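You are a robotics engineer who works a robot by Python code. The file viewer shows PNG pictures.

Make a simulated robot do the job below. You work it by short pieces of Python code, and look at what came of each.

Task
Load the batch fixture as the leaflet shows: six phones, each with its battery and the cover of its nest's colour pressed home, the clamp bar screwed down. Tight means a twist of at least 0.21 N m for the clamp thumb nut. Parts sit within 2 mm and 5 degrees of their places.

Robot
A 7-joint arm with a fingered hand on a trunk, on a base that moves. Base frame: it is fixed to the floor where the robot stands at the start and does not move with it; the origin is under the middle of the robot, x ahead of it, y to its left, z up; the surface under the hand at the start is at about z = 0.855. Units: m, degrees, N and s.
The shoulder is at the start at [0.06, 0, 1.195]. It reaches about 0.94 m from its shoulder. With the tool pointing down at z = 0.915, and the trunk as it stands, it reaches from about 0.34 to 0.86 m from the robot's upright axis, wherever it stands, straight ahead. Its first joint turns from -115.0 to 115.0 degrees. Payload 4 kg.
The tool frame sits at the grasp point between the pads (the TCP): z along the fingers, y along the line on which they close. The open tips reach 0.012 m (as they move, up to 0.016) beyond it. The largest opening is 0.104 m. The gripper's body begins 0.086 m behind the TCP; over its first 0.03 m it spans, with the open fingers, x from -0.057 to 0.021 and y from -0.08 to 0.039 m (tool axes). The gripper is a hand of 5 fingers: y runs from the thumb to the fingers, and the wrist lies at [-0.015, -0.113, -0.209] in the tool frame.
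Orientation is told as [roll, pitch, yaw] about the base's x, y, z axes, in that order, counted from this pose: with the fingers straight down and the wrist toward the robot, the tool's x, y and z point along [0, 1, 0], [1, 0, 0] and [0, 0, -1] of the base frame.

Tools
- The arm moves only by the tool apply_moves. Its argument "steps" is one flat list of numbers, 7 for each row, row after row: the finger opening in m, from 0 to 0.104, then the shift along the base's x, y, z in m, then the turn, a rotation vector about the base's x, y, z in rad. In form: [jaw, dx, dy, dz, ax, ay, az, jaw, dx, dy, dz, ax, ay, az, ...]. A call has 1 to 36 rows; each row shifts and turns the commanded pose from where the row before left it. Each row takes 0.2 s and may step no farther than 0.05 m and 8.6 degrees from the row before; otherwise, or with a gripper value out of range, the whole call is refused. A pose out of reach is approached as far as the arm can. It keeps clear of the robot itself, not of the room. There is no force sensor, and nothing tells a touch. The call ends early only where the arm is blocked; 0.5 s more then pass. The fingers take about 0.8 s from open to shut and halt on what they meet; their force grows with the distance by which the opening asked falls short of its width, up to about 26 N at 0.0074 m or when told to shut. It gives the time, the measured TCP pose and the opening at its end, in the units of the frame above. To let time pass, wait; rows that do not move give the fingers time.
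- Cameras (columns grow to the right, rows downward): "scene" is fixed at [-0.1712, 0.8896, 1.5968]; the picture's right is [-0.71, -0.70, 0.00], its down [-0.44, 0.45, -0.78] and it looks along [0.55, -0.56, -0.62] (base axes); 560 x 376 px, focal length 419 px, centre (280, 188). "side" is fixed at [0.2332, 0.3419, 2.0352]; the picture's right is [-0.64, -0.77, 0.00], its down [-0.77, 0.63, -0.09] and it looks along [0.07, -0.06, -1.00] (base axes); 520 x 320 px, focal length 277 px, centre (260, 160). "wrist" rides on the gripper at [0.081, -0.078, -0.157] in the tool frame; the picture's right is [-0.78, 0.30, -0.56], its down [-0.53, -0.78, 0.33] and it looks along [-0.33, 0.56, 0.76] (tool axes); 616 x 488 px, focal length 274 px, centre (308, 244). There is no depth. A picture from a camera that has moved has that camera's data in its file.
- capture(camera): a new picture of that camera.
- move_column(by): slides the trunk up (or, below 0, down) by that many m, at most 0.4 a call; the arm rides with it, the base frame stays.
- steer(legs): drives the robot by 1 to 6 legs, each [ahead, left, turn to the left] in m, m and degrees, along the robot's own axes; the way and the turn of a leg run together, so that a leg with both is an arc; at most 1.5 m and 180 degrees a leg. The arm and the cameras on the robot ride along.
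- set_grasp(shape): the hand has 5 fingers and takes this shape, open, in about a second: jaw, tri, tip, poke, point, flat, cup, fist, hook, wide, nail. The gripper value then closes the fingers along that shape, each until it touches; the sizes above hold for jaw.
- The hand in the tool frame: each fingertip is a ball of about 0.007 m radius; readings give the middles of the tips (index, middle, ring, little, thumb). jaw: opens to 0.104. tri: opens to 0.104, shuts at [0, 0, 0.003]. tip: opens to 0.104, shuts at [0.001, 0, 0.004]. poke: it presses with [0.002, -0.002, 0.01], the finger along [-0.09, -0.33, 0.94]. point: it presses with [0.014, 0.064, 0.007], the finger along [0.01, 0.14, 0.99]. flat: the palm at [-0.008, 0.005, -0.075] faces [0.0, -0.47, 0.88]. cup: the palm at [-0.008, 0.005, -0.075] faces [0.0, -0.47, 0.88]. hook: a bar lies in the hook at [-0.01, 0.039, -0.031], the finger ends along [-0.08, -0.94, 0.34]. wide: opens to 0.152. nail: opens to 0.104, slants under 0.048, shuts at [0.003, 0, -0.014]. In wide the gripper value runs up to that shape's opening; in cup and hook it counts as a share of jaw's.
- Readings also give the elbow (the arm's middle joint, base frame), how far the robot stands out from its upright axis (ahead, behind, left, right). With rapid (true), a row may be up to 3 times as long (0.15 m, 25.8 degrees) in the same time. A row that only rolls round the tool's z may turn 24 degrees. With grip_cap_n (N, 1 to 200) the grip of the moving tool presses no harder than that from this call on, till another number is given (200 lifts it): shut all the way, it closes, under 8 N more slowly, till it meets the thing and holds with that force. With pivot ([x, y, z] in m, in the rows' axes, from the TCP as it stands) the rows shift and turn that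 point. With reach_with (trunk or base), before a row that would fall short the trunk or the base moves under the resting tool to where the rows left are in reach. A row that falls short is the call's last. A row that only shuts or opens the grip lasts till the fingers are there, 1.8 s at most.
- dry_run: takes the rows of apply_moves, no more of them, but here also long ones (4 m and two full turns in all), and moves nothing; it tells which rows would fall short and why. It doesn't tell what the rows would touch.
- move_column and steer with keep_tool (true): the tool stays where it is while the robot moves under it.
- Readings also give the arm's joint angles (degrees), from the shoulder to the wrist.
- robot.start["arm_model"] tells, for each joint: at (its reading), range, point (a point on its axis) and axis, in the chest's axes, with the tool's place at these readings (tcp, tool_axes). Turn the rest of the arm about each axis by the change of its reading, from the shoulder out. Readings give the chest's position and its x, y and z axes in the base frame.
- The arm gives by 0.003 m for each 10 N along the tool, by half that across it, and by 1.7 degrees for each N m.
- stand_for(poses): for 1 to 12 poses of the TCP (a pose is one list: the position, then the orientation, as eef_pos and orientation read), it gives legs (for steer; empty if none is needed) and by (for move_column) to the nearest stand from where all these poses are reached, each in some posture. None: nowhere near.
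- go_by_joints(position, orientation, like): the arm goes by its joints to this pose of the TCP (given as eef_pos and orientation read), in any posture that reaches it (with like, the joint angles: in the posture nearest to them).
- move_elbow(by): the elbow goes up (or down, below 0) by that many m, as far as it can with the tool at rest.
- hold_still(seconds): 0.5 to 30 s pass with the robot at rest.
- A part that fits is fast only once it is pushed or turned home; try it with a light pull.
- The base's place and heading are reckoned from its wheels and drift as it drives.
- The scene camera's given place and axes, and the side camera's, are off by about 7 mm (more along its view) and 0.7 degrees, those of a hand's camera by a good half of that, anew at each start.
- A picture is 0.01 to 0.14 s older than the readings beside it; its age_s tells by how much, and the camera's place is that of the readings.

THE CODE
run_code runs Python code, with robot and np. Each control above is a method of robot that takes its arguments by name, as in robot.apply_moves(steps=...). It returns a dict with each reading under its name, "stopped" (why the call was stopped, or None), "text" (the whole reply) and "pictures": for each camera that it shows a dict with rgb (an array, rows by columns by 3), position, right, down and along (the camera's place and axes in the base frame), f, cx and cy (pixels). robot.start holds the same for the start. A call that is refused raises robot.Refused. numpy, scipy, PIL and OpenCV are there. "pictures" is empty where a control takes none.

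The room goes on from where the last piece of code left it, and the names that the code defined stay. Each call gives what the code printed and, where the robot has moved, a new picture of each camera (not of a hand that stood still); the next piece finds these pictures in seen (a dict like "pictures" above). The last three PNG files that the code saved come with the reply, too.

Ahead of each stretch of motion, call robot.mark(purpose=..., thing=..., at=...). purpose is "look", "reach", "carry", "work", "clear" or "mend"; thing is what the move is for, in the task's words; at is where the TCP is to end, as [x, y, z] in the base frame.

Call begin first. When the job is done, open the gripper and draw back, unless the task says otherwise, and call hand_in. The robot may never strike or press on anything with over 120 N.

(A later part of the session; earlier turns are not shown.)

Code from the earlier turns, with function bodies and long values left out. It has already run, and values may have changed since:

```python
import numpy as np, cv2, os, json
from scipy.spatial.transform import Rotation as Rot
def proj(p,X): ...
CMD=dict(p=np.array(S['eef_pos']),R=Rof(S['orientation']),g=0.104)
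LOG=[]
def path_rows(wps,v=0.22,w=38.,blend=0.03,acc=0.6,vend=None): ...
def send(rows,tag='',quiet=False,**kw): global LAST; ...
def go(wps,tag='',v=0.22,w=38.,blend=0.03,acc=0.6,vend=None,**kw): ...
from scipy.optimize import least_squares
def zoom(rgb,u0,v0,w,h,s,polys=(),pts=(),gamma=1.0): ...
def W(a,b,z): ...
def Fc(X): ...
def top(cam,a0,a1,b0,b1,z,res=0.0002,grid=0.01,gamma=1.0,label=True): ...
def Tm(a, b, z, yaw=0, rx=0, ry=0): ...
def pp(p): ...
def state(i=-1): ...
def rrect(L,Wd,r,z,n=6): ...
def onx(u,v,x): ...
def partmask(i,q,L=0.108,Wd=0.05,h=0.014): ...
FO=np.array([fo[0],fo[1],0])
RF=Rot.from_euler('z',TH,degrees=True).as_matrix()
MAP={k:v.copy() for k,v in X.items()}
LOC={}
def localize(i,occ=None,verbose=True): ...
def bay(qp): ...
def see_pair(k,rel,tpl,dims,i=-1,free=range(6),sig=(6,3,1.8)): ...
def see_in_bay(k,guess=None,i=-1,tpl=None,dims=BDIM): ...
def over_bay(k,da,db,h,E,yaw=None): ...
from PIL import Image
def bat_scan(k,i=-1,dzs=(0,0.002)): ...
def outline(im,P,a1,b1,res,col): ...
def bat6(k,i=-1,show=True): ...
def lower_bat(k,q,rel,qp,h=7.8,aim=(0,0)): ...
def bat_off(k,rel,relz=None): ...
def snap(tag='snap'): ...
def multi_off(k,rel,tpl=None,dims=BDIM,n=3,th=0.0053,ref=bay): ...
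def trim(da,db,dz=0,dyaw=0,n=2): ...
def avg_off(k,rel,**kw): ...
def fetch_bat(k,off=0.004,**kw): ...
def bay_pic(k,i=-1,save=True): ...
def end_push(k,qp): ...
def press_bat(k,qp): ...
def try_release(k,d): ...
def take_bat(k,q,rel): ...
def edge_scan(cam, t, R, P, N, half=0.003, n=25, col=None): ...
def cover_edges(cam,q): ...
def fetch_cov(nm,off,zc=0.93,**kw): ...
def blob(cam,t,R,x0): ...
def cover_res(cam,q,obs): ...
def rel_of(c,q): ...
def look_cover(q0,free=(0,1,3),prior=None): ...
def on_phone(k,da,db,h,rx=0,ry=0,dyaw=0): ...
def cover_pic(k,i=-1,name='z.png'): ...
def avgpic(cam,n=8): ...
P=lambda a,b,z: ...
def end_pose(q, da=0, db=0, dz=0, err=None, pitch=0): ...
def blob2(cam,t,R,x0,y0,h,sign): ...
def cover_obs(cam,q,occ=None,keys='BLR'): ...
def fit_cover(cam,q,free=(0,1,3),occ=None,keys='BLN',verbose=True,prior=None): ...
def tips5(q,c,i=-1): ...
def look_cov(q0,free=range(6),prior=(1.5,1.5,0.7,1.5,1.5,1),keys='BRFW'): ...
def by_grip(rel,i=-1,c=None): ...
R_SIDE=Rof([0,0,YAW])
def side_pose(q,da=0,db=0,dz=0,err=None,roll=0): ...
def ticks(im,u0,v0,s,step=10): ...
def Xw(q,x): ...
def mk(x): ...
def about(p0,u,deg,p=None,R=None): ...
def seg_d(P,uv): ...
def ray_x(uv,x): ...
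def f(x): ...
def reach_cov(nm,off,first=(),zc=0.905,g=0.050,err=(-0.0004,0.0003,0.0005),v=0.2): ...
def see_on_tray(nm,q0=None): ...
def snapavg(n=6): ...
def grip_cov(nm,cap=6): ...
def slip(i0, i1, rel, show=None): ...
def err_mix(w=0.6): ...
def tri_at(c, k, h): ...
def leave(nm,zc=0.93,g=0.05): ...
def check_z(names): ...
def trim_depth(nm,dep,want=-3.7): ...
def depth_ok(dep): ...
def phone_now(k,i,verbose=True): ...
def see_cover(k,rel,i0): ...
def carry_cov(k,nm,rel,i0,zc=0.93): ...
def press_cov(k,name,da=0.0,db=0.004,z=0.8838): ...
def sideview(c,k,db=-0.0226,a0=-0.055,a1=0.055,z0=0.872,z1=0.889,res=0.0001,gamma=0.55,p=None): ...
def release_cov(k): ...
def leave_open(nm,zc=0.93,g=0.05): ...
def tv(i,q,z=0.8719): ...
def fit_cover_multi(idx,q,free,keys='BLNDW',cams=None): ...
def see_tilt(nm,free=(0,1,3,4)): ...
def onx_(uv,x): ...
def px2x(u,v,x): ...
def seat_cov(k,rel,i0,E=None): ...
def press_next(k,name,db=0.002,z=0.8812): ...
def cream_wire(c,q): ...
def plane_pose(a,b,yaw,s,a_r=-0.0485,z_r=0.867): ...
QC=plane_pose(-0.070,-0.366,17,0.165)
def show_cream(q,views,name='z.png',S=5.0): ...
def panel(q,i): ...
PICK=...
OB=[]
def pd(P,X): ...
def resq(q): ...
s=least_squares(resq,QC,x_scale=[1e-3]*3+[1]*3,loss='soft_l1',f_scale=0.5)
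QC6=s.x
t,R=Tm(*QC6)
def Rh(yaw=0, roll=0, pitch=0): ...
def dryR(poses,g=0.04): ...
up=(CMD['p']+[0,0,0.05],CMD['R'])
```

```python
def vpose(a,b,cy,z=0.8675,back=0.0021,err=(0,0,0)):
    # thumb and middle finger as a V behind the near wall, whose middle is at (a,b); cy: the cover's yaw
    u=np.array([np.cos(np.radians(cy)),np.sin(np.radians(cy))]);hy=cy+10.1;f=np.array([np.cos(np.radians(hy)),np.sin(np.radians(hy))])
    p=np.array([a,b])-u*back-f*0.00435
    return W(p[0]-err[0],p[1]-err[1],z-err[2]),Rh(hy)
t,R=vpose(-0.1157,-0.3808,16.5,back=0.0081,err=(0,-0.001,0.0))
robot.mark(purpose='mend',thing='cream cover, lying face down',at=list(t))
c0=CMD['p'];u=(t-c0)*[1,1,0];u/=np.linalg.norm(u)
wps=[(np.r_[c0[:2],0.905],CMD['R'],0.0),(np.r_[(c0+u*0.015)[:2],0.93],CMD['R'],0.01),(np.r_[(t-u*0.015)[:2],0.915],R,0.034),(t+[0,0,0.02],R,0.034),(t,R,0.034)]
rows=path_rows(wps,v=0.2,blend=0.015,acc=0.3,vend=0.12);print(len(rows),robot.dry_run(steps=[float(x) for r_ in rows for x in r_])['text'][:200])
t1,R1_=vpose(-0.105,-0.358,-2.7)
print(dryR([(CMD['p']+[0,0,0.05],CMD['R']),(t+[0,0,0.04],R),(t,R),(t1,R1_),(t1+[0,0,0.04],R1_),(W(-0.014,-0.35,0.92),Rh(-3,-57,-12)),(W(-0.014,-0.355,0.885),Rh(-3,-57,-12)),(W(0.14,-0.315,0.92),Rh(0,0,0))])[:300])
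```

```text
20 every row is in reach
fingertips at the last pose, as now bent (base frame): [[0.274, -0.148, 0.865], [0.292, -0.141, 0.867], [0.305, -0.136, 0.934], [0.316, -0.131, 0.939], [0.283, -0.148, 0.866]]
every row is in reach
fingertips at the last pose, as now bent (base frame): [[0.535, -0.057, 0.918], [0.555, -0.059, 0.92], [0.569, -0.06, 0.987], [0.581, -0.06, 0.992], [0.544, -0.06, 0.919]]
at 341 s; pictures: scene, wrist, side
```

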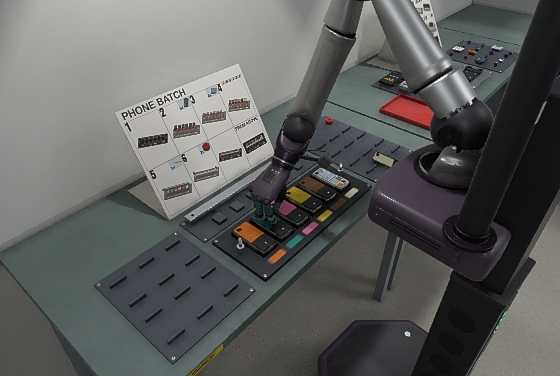

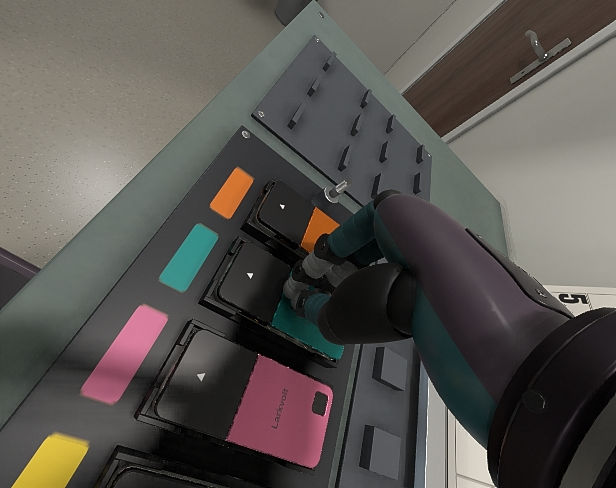

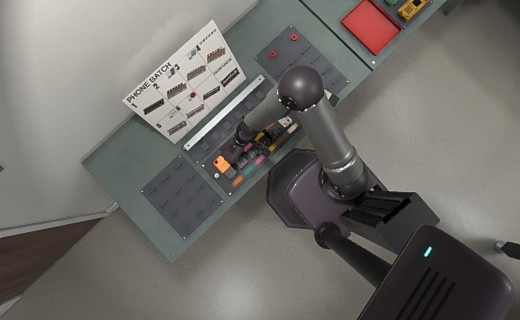

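```python
r=send(rows,'behind cream cover');state();print(r['text'][-600:]);snapavg(4)
c=localize(-1,partmask(-1,QC+[0,0,0.005,0,0,0],0.11,0.052,0.01))
def tipsF(c,i=-1): return [(Fc(c['t']+c['R']@LOG[i]['tips'][j])*1e3).round(1).tolist() for j in(0,1,4)]
print(tipsF(c))
im=top(c,-0.16,-0.01,-0.44,-0.31,0.8605,res=0.00015,gamma=0.6);Image.fromarray(im).save('z.png')
```

```text
# 259 behind cream cover t 346.3 pos [0.2819, -0.1443, 0.8687] ori [-0.3, -0.1, 120.5] w 0.0327 stopped None | cmd [ 0.2806 -0.1447  0.8675] [  0.     0.   120.67] q [69.4, 58.6, 21.4, 97.1, -14.6, 65.1, -161.4]
  tcp(F) mm [-125.96 -384.07  868.63] ori [-0.34 -0.1  26.46] meas-cmd(F) [ 1.39 -0.02  1.13] w 0.0327 tips [[8.9, 23.5, 5.0], [-7.8, 23.6, 4.5], [0.5, -24.4, 3.0]]
 [-0.3, -0.1, 120.5]
gripper_width: 0.0327
shape: tri
fingertips: [[0.0089, 0.0235, 0.005], [-0.0078, 0.0236, 0.0045], [-0.0247, -0.0066, -0.0554], [-0.0362, -0.0079, -0.0611], [0.0005, -0.0244, 0.003]]
joint angles: [69.4, 58.6, 21.4, 97.1, -14.6, 65.1, -161.4]
elbow: [0.1858, -0.156, 1.3786]
joints allow a turn about the tool's z of: [110.0, -70.0]
trunk travel left (down, up): [-0.775, 0.215]
robot x, y, heading: [0.019, 0.1199, -0.1]
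stands out: [0.395, 0.276, 0.276, 0.425]
chest position: [0.0203, 0.1225, 1.194]
chest axes: [[1.0, 0.0, -0.0008], [0.0, 1.0, 0.0009], [0.0008, -0.0009, 1.0]]
  loc 260 ['L0', 'L1', 'L2', 'L3'] rms 0.05 shift(F) [-0.73  0.1  -0.26] [-0.03  0.    0.03] true-cmd(F) [0.66 0.08 0.88]
[[-145.1, -366.9, 863.4], [-130.2, -359.4, 864.0], [-116.2, -406.0, 865.3]]
at 346 s; pictures: scene, wrist, side, z.png
```

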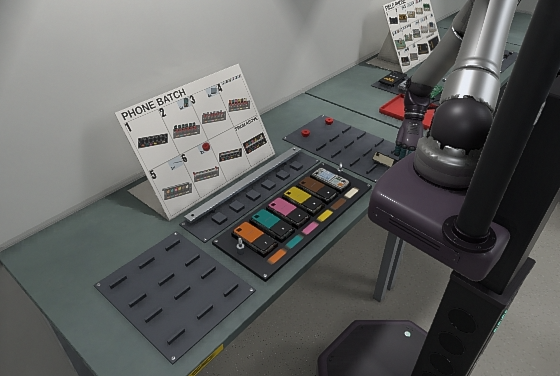

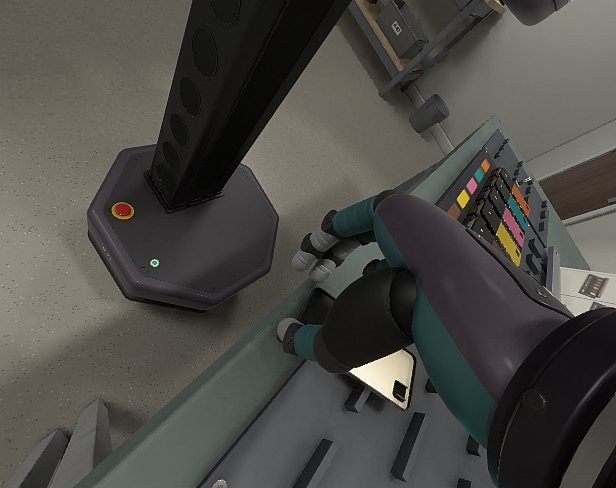

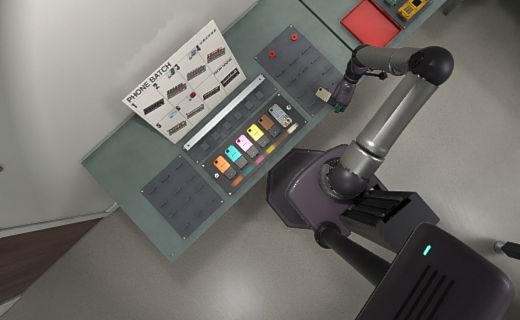

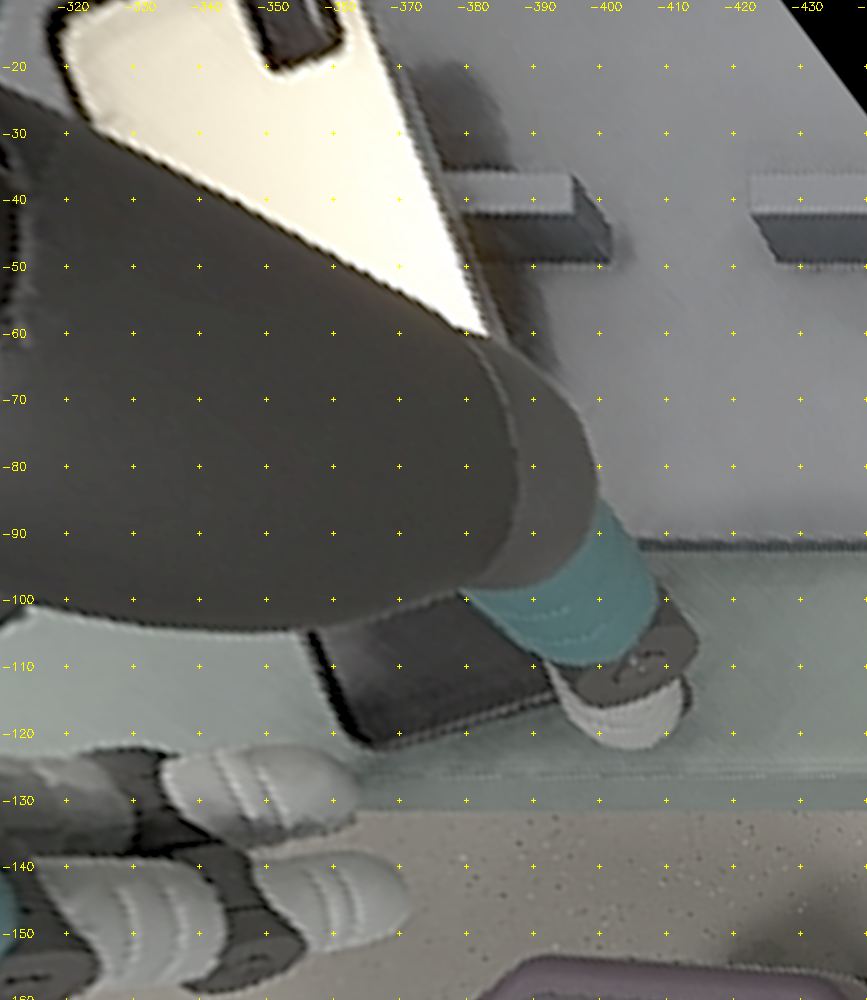

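```python
E=(0.0005,0.0,0.0009);z=0.8673
pts=[(-0.1157,-0.3808)]+[(-0.1157+(0.0107)*f,-0.3808+0.0228*g_) for f,g_ in((0.15,0.03),(0.4,0.3),(0.7,0.65),(1,1))]
wps=[]
for a,b in pts:
    cy=np.degrees(np.arctan2(-0.3607-b,-0.0478-a));wps.append((*vpose(a,b,cy,z=z,err=E),0.034))
robot.mark(purpose='mend',thing='cream cover: push it up its rail',at=list(wps[-1][0]))
go(wps,'push cream cover',v=0.02,w=14,blend=0.003,acc=0.1);state();snapavg(4)
c=localize(-1,partmask(-1,QC+[0.012,0.005,0.005,-15,0,0],0.11,0.06,0.01));print(tipsF(c))
Image.fromarray(np.hstack([top(c,-0.14,0.02,-0.42,-0.31,z_,res=0.00015,gamma=0.6) for z_ in(0.8597,0.876)])).save('z.png')
```

```text
# 261 push cream cover t 348.7 pos [0.2963, -0.1173, 0.8674] ori [0.0, 0.0, 101.5] w 0.0328 stopped None | cmd [ 0.2942 -0.1181  0.8664] [ -0.     0.   101.47] q [72.0, 57.7, 22.4, 100.9, -4.8, 58.2, -151.3]
  tcp(F) mm [-109.68 -358.62  867.44] ori [-0.06  0.03  7.35] meas-cmd(F) [ 2.24 -0.15  1.04] w 0.0328 tips [[8.9, 23.5, 5.0], [-7.8, 23.6, 4.5], [0.5, -24.4, 3.0]]
  loc 262 ['L0', 'L1', 'L2', 'L3', 'L4'] rms 0.02 shift(F) [-1.93  0.28  0.2 ] [0.02 0.   0.05] true-cmd(F) [0.31 0.13 1.23]
[[-123.5, -336.2, 862.6], [-106.9, -333.9, 863.1], [-109.0, -382.6, 864.6]]
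at 349 s; pictures: scene, wrist, side, z.png
```

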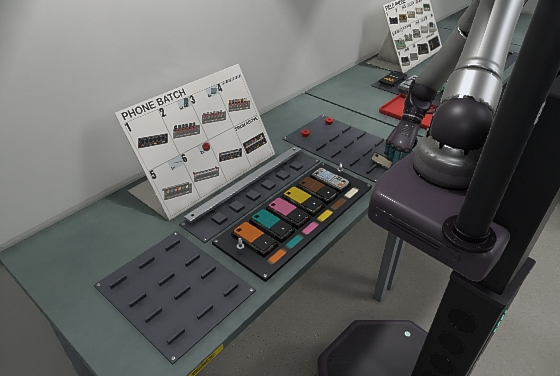

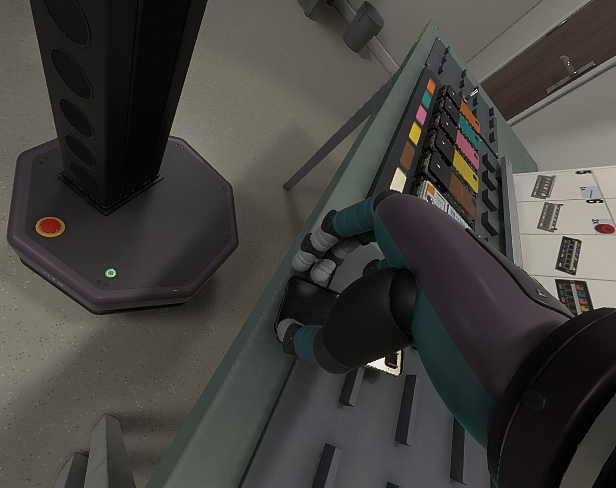

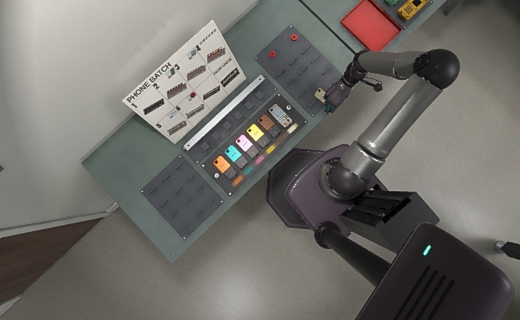

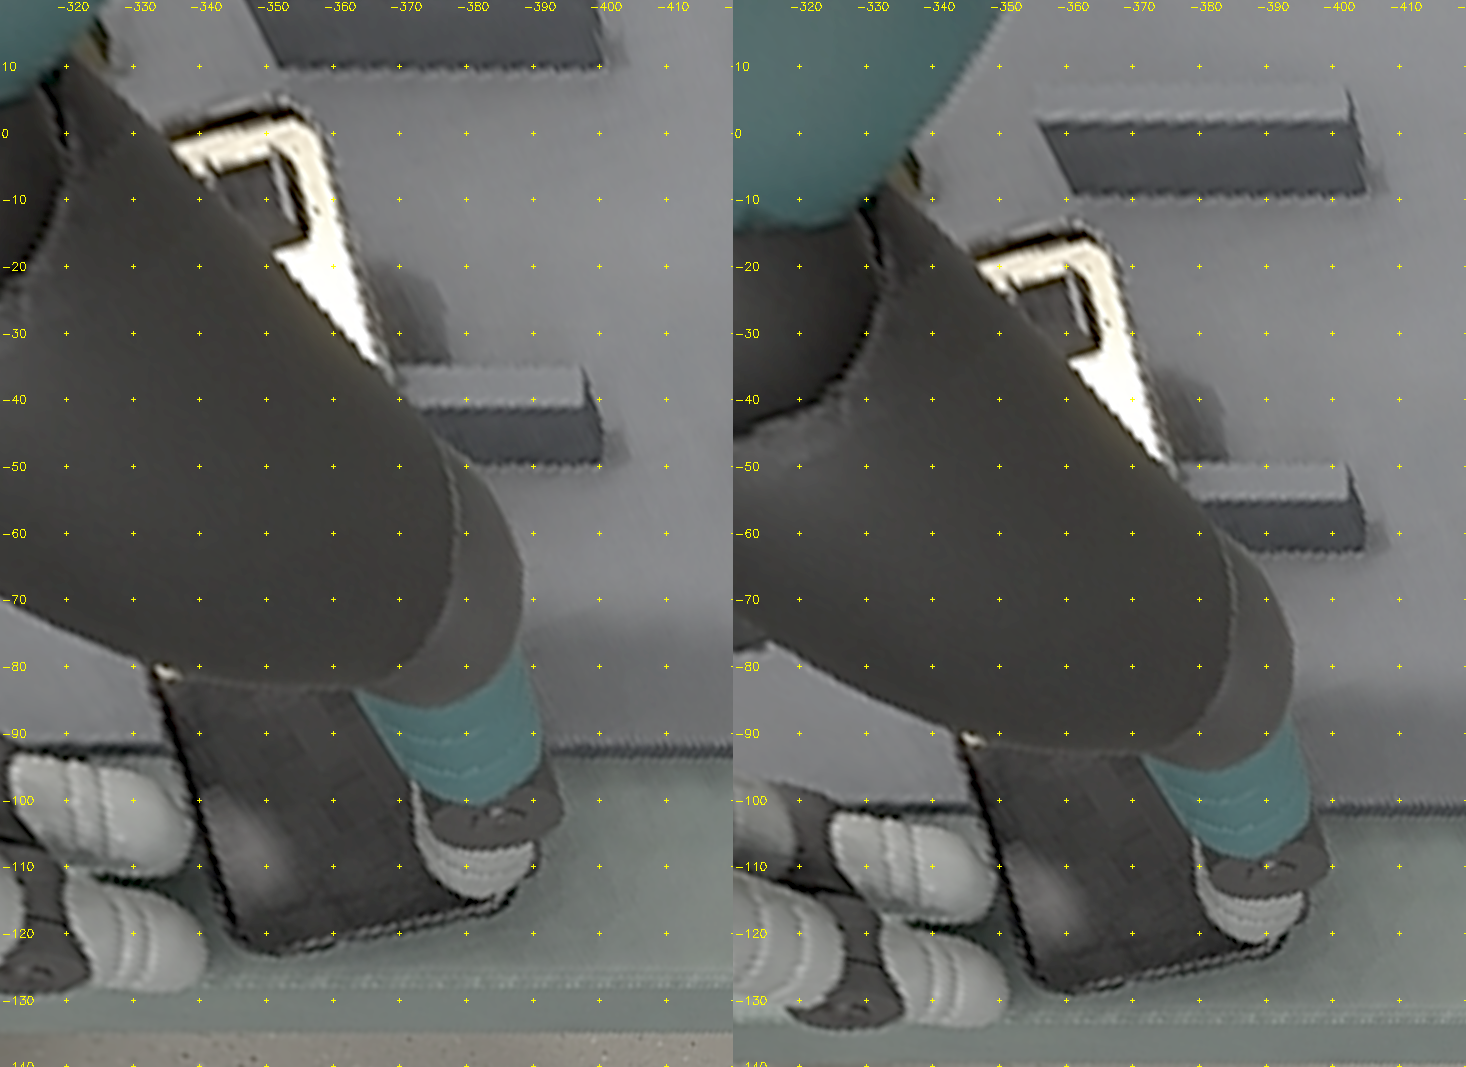

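```python
def prof(c,b0,b1,a0,a1,z,res=0.0001):
    A=np.arange(a0,a1,res);Bs=np.linspace(b0,b1,60);X=FO+np.stack(np.broadcast_arrays(A[:,None],Bs[None,:],z),-1)@RF.T
    uv=proj(c,X).astype(np.float32);im=cv2.remap(c['rgb'].astype(np.float32),uv[...,0]-.5,uv[...,1]-.5,cv2.INTER_LINEAR).mean(1).mean(-1);return A,im
from scipy.signal import find_peaks
for i,(b0,b1) in ((262,(-0.45,-0.41)),(260,(-0.45,-0.42)),(221,(-0.44,-0.41)),(195,(-0.34,-0.30)),(262,(-0.27,-0.24))):
    c=LOC[i];cp=Fc(c['position']);print(i,'cam',(cp*1e3).round(1))
    for a0,a1 in((-0.100,-0.082),(-0.140,-0.115)):
        A,I=prof(c,b0,b1,a0,a1,0.857);g=np.gradient(I);pk,_=find_peaks(abs(g),height=0.35,distance=6)
        print('   ',[(round(A[p]*1e3,1),round(g[p],1)) for p in pk])
print({k:(Fc(v)*1e3).round(1).tolist() for k,v in MAP.items()})
Image.fromarray(zoom(LOG[262]['pic']['rgb'],200,240,170,200,6,gamma=0.55)).save('z.png')
```

```text
262 cam [-181.8 -445.  1023.9]
    [(np.float64(-96.6), np.float32(-0.8)), (np.float64(-93.8), np.float32(-0.5)), (np.float64(-93.0), np.float32(0.5)), (np.float64(-92.3), np.float32(-4.6)), (np.float64(-90.4), np.float32(3.4)), (np.float64(-88.8), np.float32(-0.5))]
    [(np.float64(-135.0), np.float32(0.5)), (np.float64(-134.2), np.float32(-3.5)), (np.float64(-133.5), np.float32(0.4)), (np.float64(-128.1), np.float32(-0.4)), (np.float64(-127.3), np.float32(2.4)), (np.float64(-126.3), np.float32(2.1)), (np.float64(-125.5), np.float32(-0.9)), (np.float64(-124.8), np.float32(1.1)), (np.float64(-124.0), np.float32(-0.8))]
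260 cam [-165.2 -489.3 1024.1]
    [(np.float64(-96.2), np.float32(-0.5)), (np.float64(-94.5), np.float32(-0.6)), (np.float64(-93.5), np.float32(-0.4)), (np.float64(-92.0), np.float32(0.4)), (np.float64(-91.2), np.float32(-4.6)), (np.float64(-89.5), np.float32(3.8)), (np.float64(-88.0), np.float32(-0.4)), (np.float64(-84.4), np.float32(0.4)), (np.float64(-82.9), np.float32(0.4))]
    [(np.float64(-138.8), np.float32(0.5)), (np.float64(-136.3), np.float32(0.5)), (np.float64(-133.1), np.float32(0.4)), (np.float64(-130.9), np.float32(-2.2)), (np.float64(-126.0), np.float32(1.7)), (np.float64(-125.0), np.float32(1.9)), (np.float64(-124.2), np.float32(-0.6)), (np.float64(-123.6), np.float32(1.1)), (np.float64(-122.8), np.float32(-0.8))]
221 cam [ -84.1 -508.3 1030.8]
    [(np.float64(-93.7), np.float32(-0.4)), (np.float64(-92.2), np.float32(-0.5)), (np.float64(-89.9), np.float32(-6.0)), (np.float64(-89.1), np.float32(4.0))]
    [(np.float64(-123.8), np.float32(-0.7)), (np.float64(-123.0), np.float32(6.0)), (np.float64(-121.6), np.float32(1.4))]
195 cam [ -90.5 -377.  1026. ]
    [(np.float64(-93.9), np.float32(-0.4)), (np.float64(-92.5), np.float32(-0.5)), (np.float64(-91.4), np.float32(-0.4)), (np.float64(-90.6), np.float32(0.5)), (np.float64(-90.0), np.float32(-5.6)), (np.float64(-89.2), np.float32(3.5))]
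    [(np.float64(-123.9), np.float32(-0.7)), (np.float64(-123.3), np.float32(5.8)), (np.float64(-121.8), np.float32(1.4))]
262 cam [-181.8 -445.  1023.9]
    []
    [(np.float64(-134.1), np.float32(-1.8)), (np.float64(-127.0), np.float32(1.9)), (np.float64(-126.2), np.float32(2.3)), (np.float64(-119.8), np.float32(-1.0)), (np.float64(-118.8), np.float32(-0.5)), (np.float64(-118.1), np.float32(-0.4))]
{'L0': [-63.9, 159.8, 864.1], 'L1': [-64.0, 95.6, 864.1], 'L2': [-63.9, 32.1, 864.1], 'L3': [-64.0, -32.1, 864.1], 'L4': [-64.0, -95.8, 864.1], 'L5': [-64.0, -159.6, 864.1], 'bt_fl': [197.3, 231.9, 857.0], 'bt_fr': [196.5, -231.9, 857.0], 'bt_nl': [112.7, 231.9, 857.0], 'bt_nr': [112.9, -231.5, 857.0], 'cv_fl': [271.7, -267.9, 857.0], 'cv_fr': [271.7, -482.2, 857.0], 'cv_nl': [-81.9, -267.8, 857.0], 'cv_nr': [-82.0, -482.2, 857.0], 'fx_fl': [82.1, 221.9, 864.0], 'fx_fr': [82.0, -221.7, 864.0], 'fx_nl': [-82.1, 221.7, 864.0], 'fx_nr': [-82.0, -221.8, 864.0], 'hL': [185.4, 208.4, 877.1], 'hR': [185.2, -207.8, 877.1], 'ph_fr': [182.1, 267.9, 857.0], 'ph_nl': [-82.8, 481.2, 857.0], 'ph_nr': [-82.2, 267.7, 857.0]}
at 349 s; pictures: z.png
```

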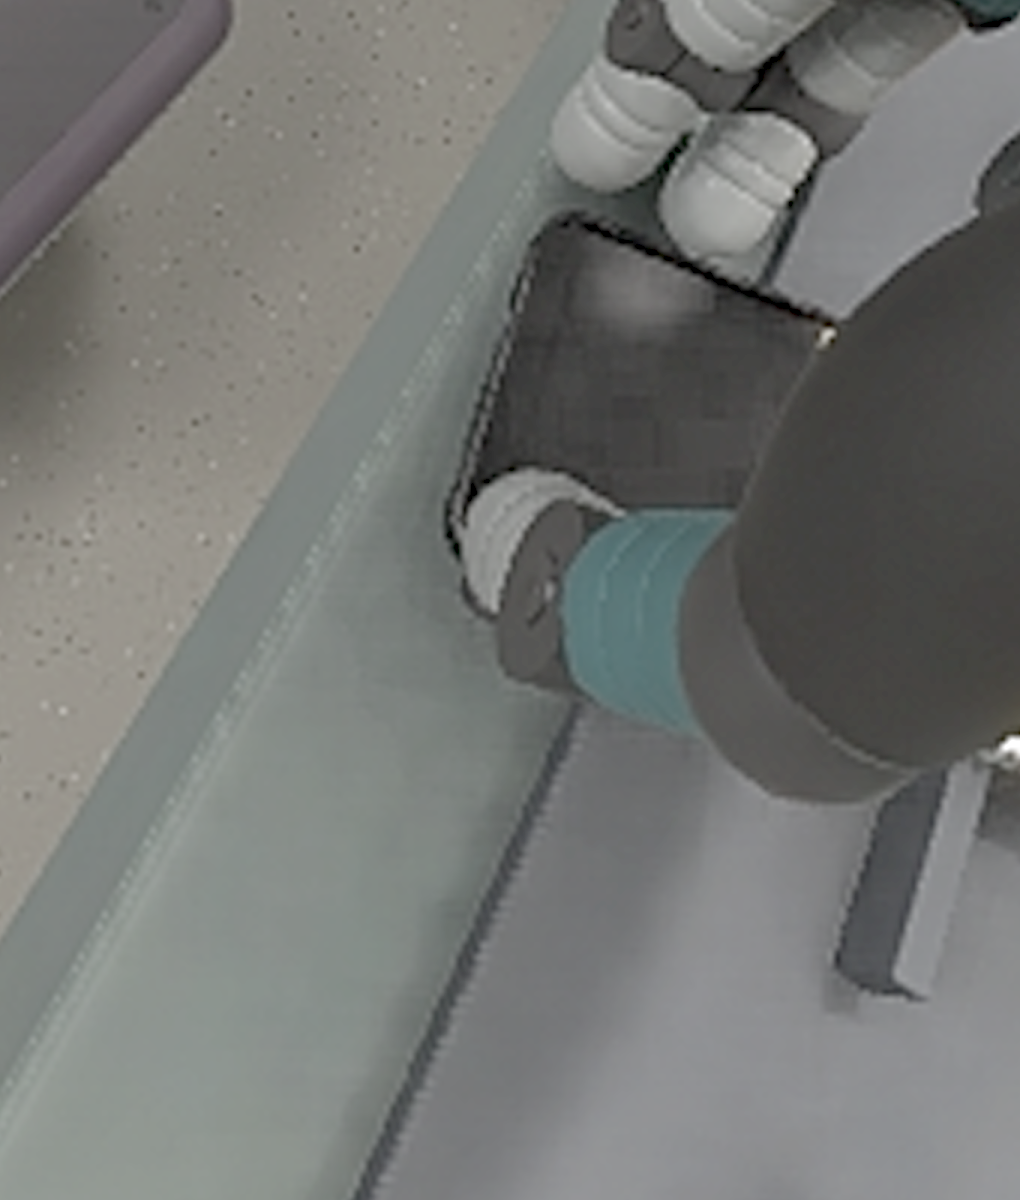

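```python
def tip_pose(j,a,b,z,R,g=None,err=(0,0,0)):
    x={0:[0.0087,1,0.0041],1:[-0.0083,1,0.0043],4:[0.0003,-1,0.003]}[j];g=CMD['g'] if g is None else g
    x=np.array([x[0],x[1]*(g/2+0.0068),x[2]]);return W(a-err[0],b-err[1],z-err[2])-R@x,R
Rp=Rh(3,-5);E=(0.0009,0.0,0.0010)
t,R=tip_pose(1,-0.1315,-0.3560,0.8615,Rp,0.034,E)
robot.mark(purpose='mend',thing='cream cover: get behind its near wall',at=list(t))
c0=CMD['p'];go([(c0+[0,0,0.009],CMD['R'],0.034),(t+[0,0,0.014],R,0.034),(t,R,0.034)],'behind cream cover',v=0.04,w=14,blend=0.004,acc=0.12);state();snapavg(4)
c=localize(-1,partmask(-1,QC+[0.0,0.012,0.005,-6,0,0],0.11,0.06,0.01));print(tipsF(c))
Image.fromarray(np.hstack([top(c,-0.14,0.02,-0.42,-0.31,z_,res=0.00015,gamma=0.6) for z_ in(0.859,0.876)])).save('z.png')
```

```text
# 263 behind cream cover t 350.8 pos [0.2677, -0.142, 0.8671] ori [-0.3, 4.6, 96.9] w 0.0328 stopped None | cmd [ 0.2682 -0.1412  0.8669] [-0.    5.   97.07] q [76.0, 55.1, 20.9, 104.1, -5.3, 53.0, -151.9]
  tcp(F) mm [-139.5  -380.15  867.05] ori [-0.36  4.62  2.81] meas-cmd(F) [-0.03 -0.41  0.2 ] w 0.0328 tips [[8.9, 23.5, 5.0], [-7.8, 23.6, 4.5], [0.5, -24.4, 3.0]]
  loc 264 ['L0', 'L1', 'L2', 'L3', 'L4'] rms 0.08 shift(F) [0.08 0.02 0.03] [-0.03 -0.    0.01] true-cmd(F) [ 0.05 -0.39  0.22]
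[[-149.4, -357.6, 860.1], [-132.7, -356.6, 860.7], [-138.7, -404.7, 866.1]]
at 351 s; pictures: scene, wrist, side, z.png
```

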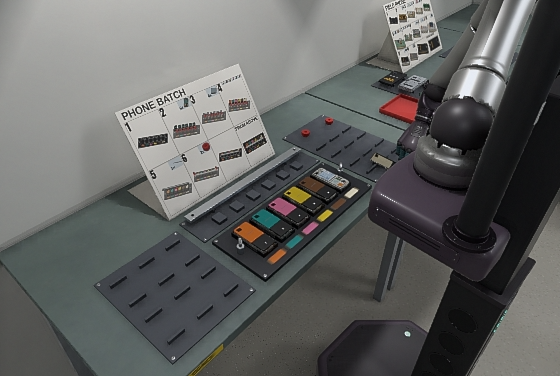

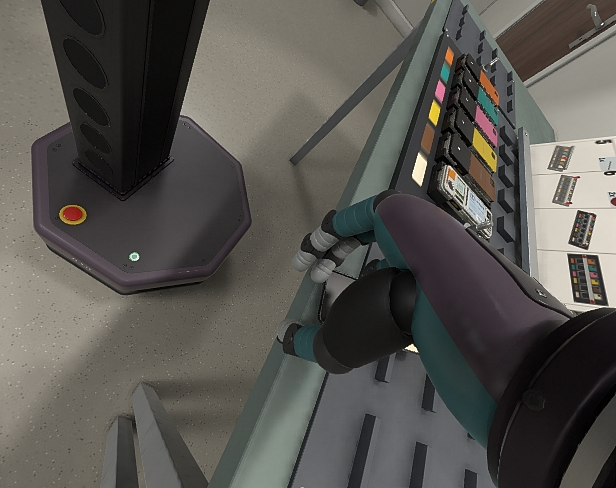

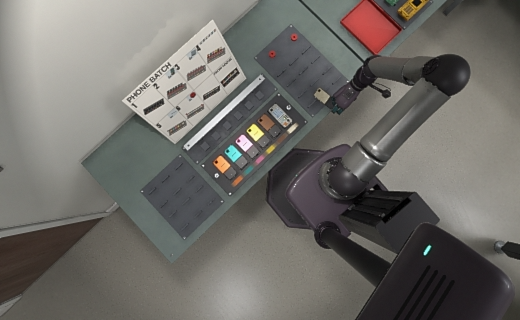

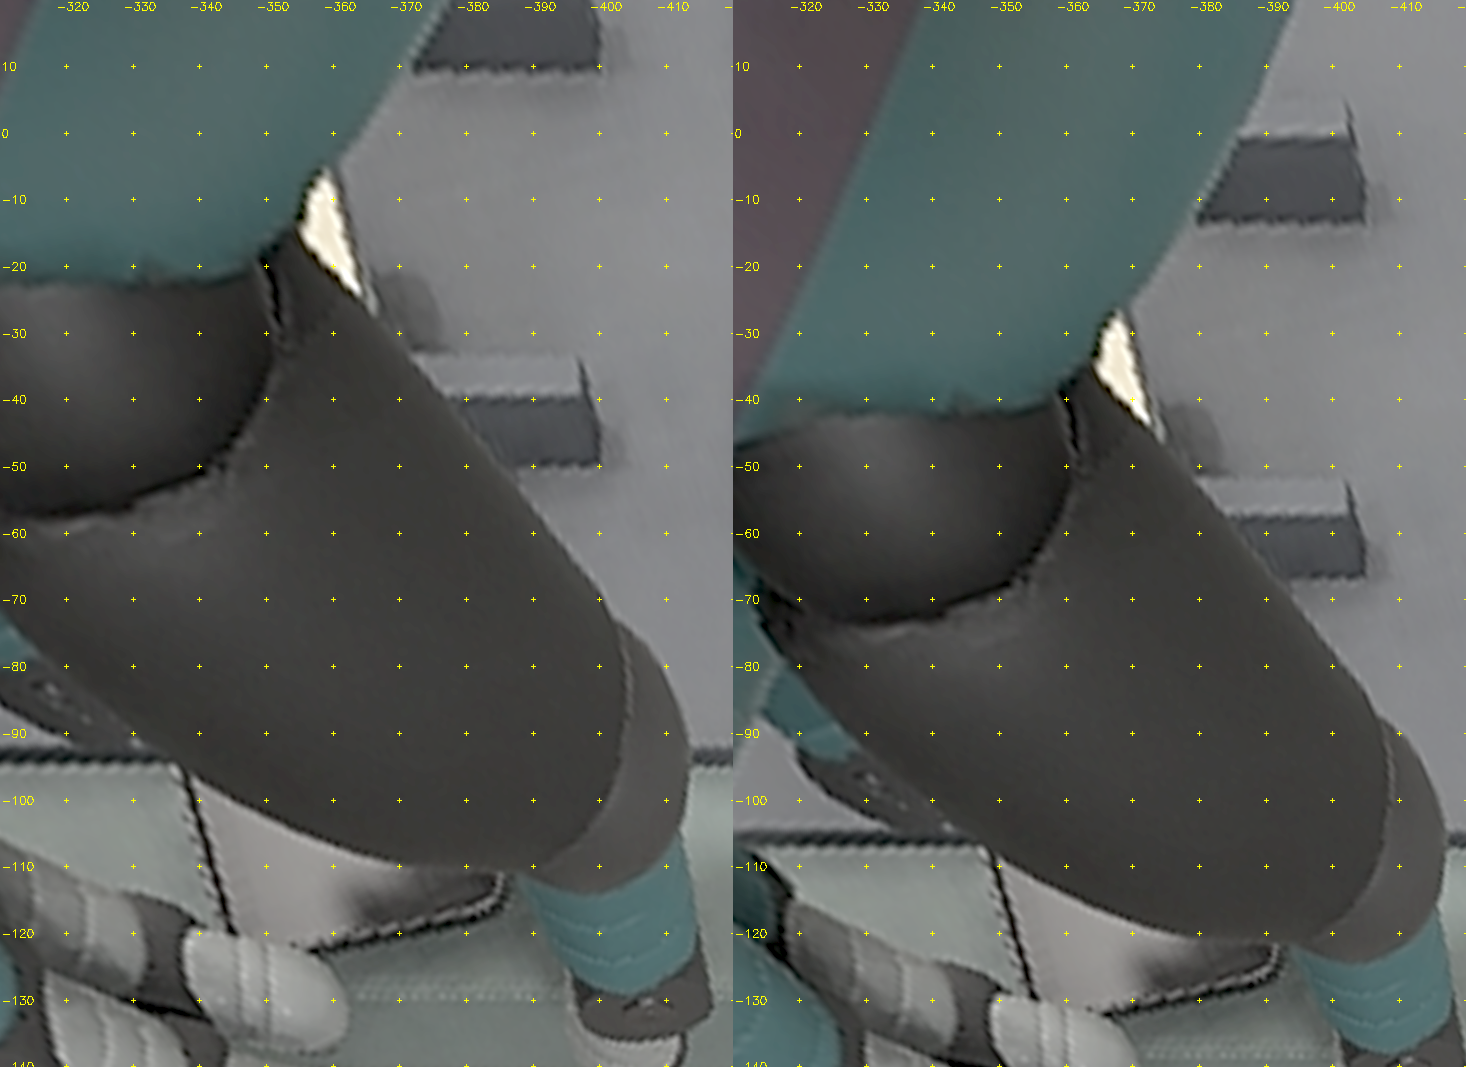

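```python
t=CMD['p']+RF@np.array([0.0205,0,0.0002])
robot.mark(purpose='mend',thing='cream cover: push it up its rail',at=list(t))
go([(t,CMD['R'],0.034)],'push cream cover',v=0.02,acc=0.1);state();snapavg(4)
c=localize(-1,partmask(-1,QC+[0.016,0.012,0.005,-6,0,0],0.11,0.06,0.01));print(tipsF(c))
Image.fromarray(np.hstack([top(c,-0.14,0.02,-0.42,-0.31,z_,res=0.00015,gamma=0.6) for z_ in(0.859,0.876)])).save('z.png')
```

```text
# 265 push cream cover t 352.7 pos [0.2886, -0.1397, 0.8669] ori [-0.4, 4.7, 97.0] w 0.0328 stopped None | cmd [ 0.2886 -0.1398  0.8671] [-0.    5.   97.07] q [73.9, 56.0, 21.6, 102.1, -4.6, 53.6, -150.0]
  tcp(F) mm [-118.53 -380.12  866.9 ] ori [-0.37  4.71  2.9 ] meas-cmd(F) [ 0.43 -0.38 -0.16] w 0.0328 tips [[8.9, 23.5, 5.0], [-7.8, 23.6, 4.5], [0.5, -24.4, 3.0]]
  loc 266 ['L0', 'L1', 'L2', 'L3', 'L4', 'L5'] rms 0.06 shift(F) [0.1  0.27 0.13] [-0.   -0.   -0.03] true-cmd(F) [ 0.54 -0.11 -0.02]
[[-128.4, -357.3, 860.1], [-111.8, -356.3, 860.7], [-117.7, -404.4, 866.0]]
at 353 s; pictures: scene, wrist, side, z.png
```

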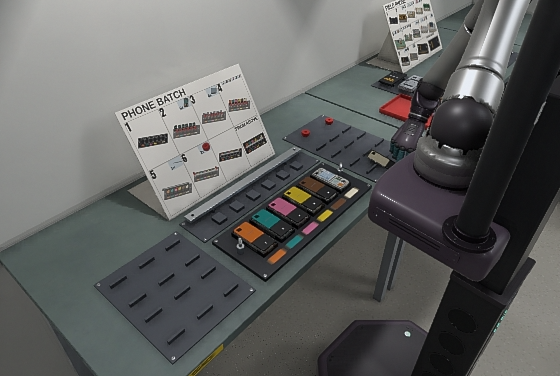

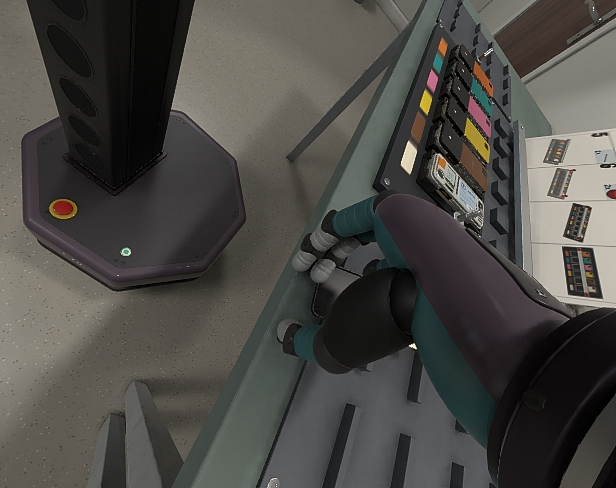

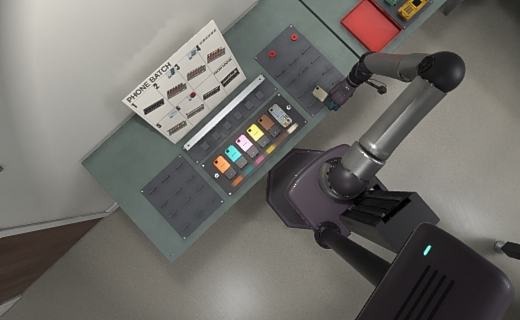

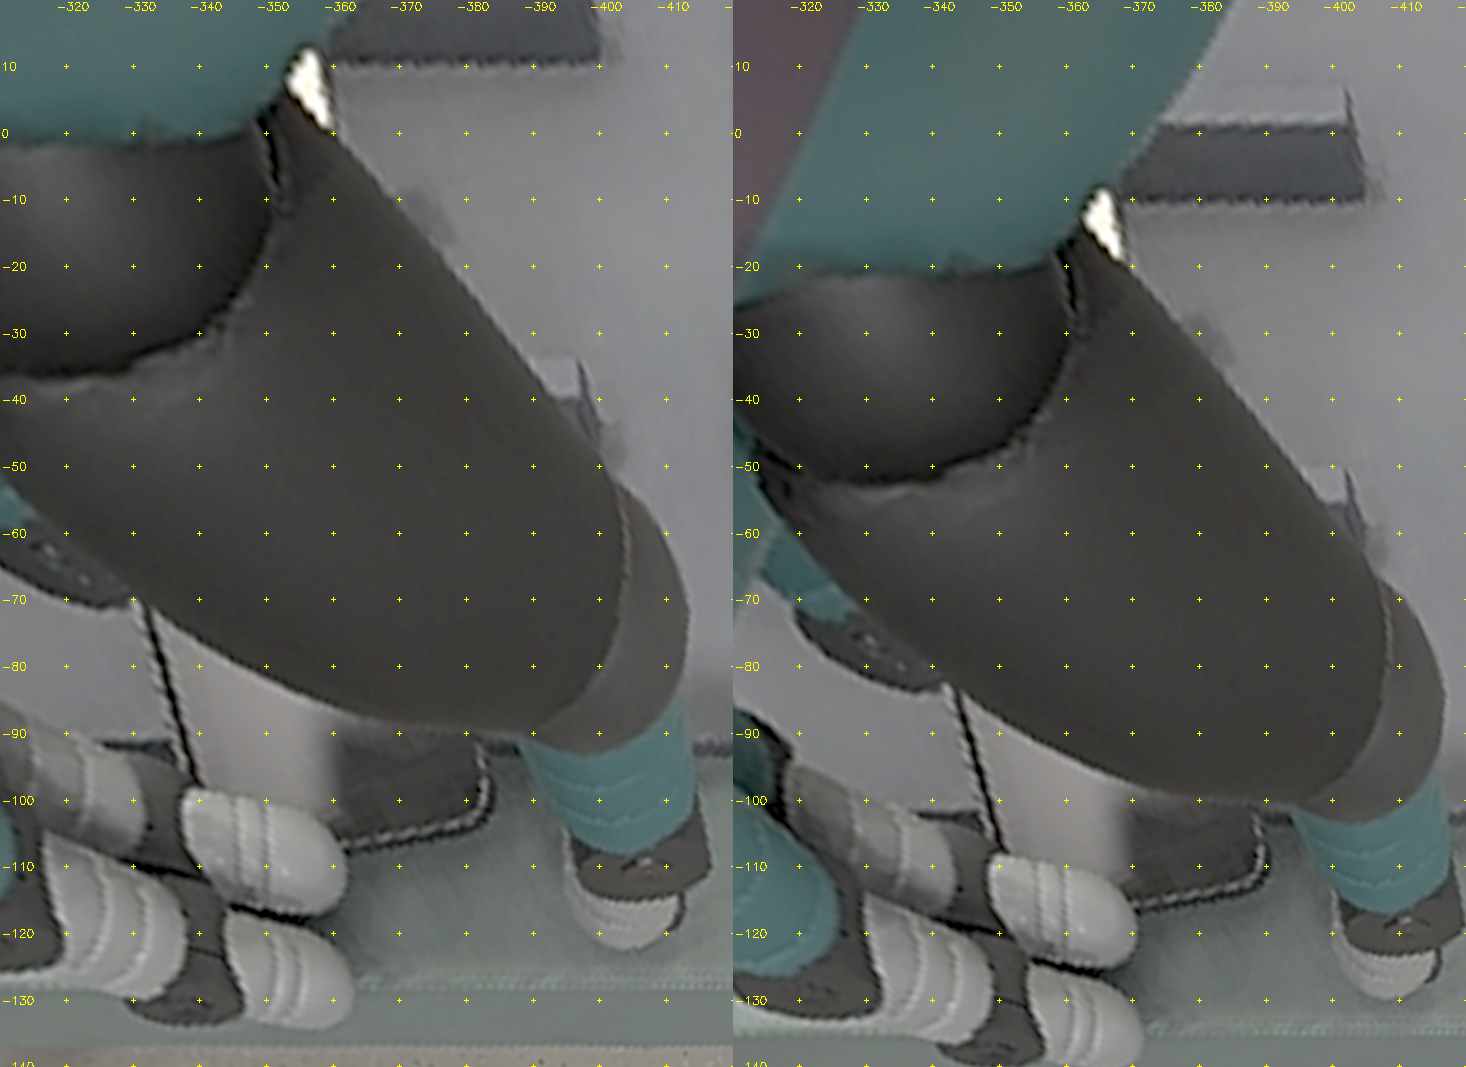

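```python
t=CMD['p']+RF@np.array([0.0033,0,-0.0006])
go([(t,CMD['R'],0.034)],'push cream cover',v=0.012,acc=0.1);state();snapavg(4)
c=localize(-1,partmask(-1,QC+[0.018,0.012,0.005,-6,0,0],0.11,0.06,0.01));print(tipsF(c))
Image.fromarray(np.hstack([top(LOC[i],-0.13,-0.06,-0.41,-0.32,0.857,res=0.0001,gamma=0.6) for i in(266,len(LOG)-1)])).save('z.png')
sp=avgpic('scene',8);sd_=avgpic('side',8)
Image.fromarray(np.hstack([zoom(sp['rgb'],350,135,60,50,14,gamma=0.6),zoom(sd_['rgb'],295,65,60,50,14,gamma=0.6)])).save('z2.png')
```

```text
# 267 push cream cover t 353.4 pos [0.2932, -0.1411, 0.8679] ori [-0.4, 4.7, 97.0] w 0.0329 stopped None | cmd [ 0.2919 -0.1395  0.8665] [-0.    5.   97.07] q [73.5, 56.2, 21.7, 101.7, -4.6, 53.7, -149.7]
  tcp(F) mm [-114.84 -380.61  866.84] ori [-0.45  4.73  2.9 ] meas-cmd(F) [ 0.83 -0.88  0.38] w 0.0329 tips [[8.9, 23.5, 5.0], [-7.8, 23.6, 4.5], [0.5, -24.4, 3.0]]
  loc 268 ['L0', 'L1', 'L2', 'L3', 'L4', 'L5', 'fx_nr'] rms 0.11 shift(F) [-0.05 -0.23 -0.2 ] [ 0.   -0.   -0.03] true-cmd(F) [ 0.79 -1.11  0.18]
[[-124.9, -358.3, 859.6], [-108.2, -357.3, 860.3], [-114.1, -405.4, 865.7]]
at 353 s; pictures: scene, wrist, side, z.png, z2.png
```

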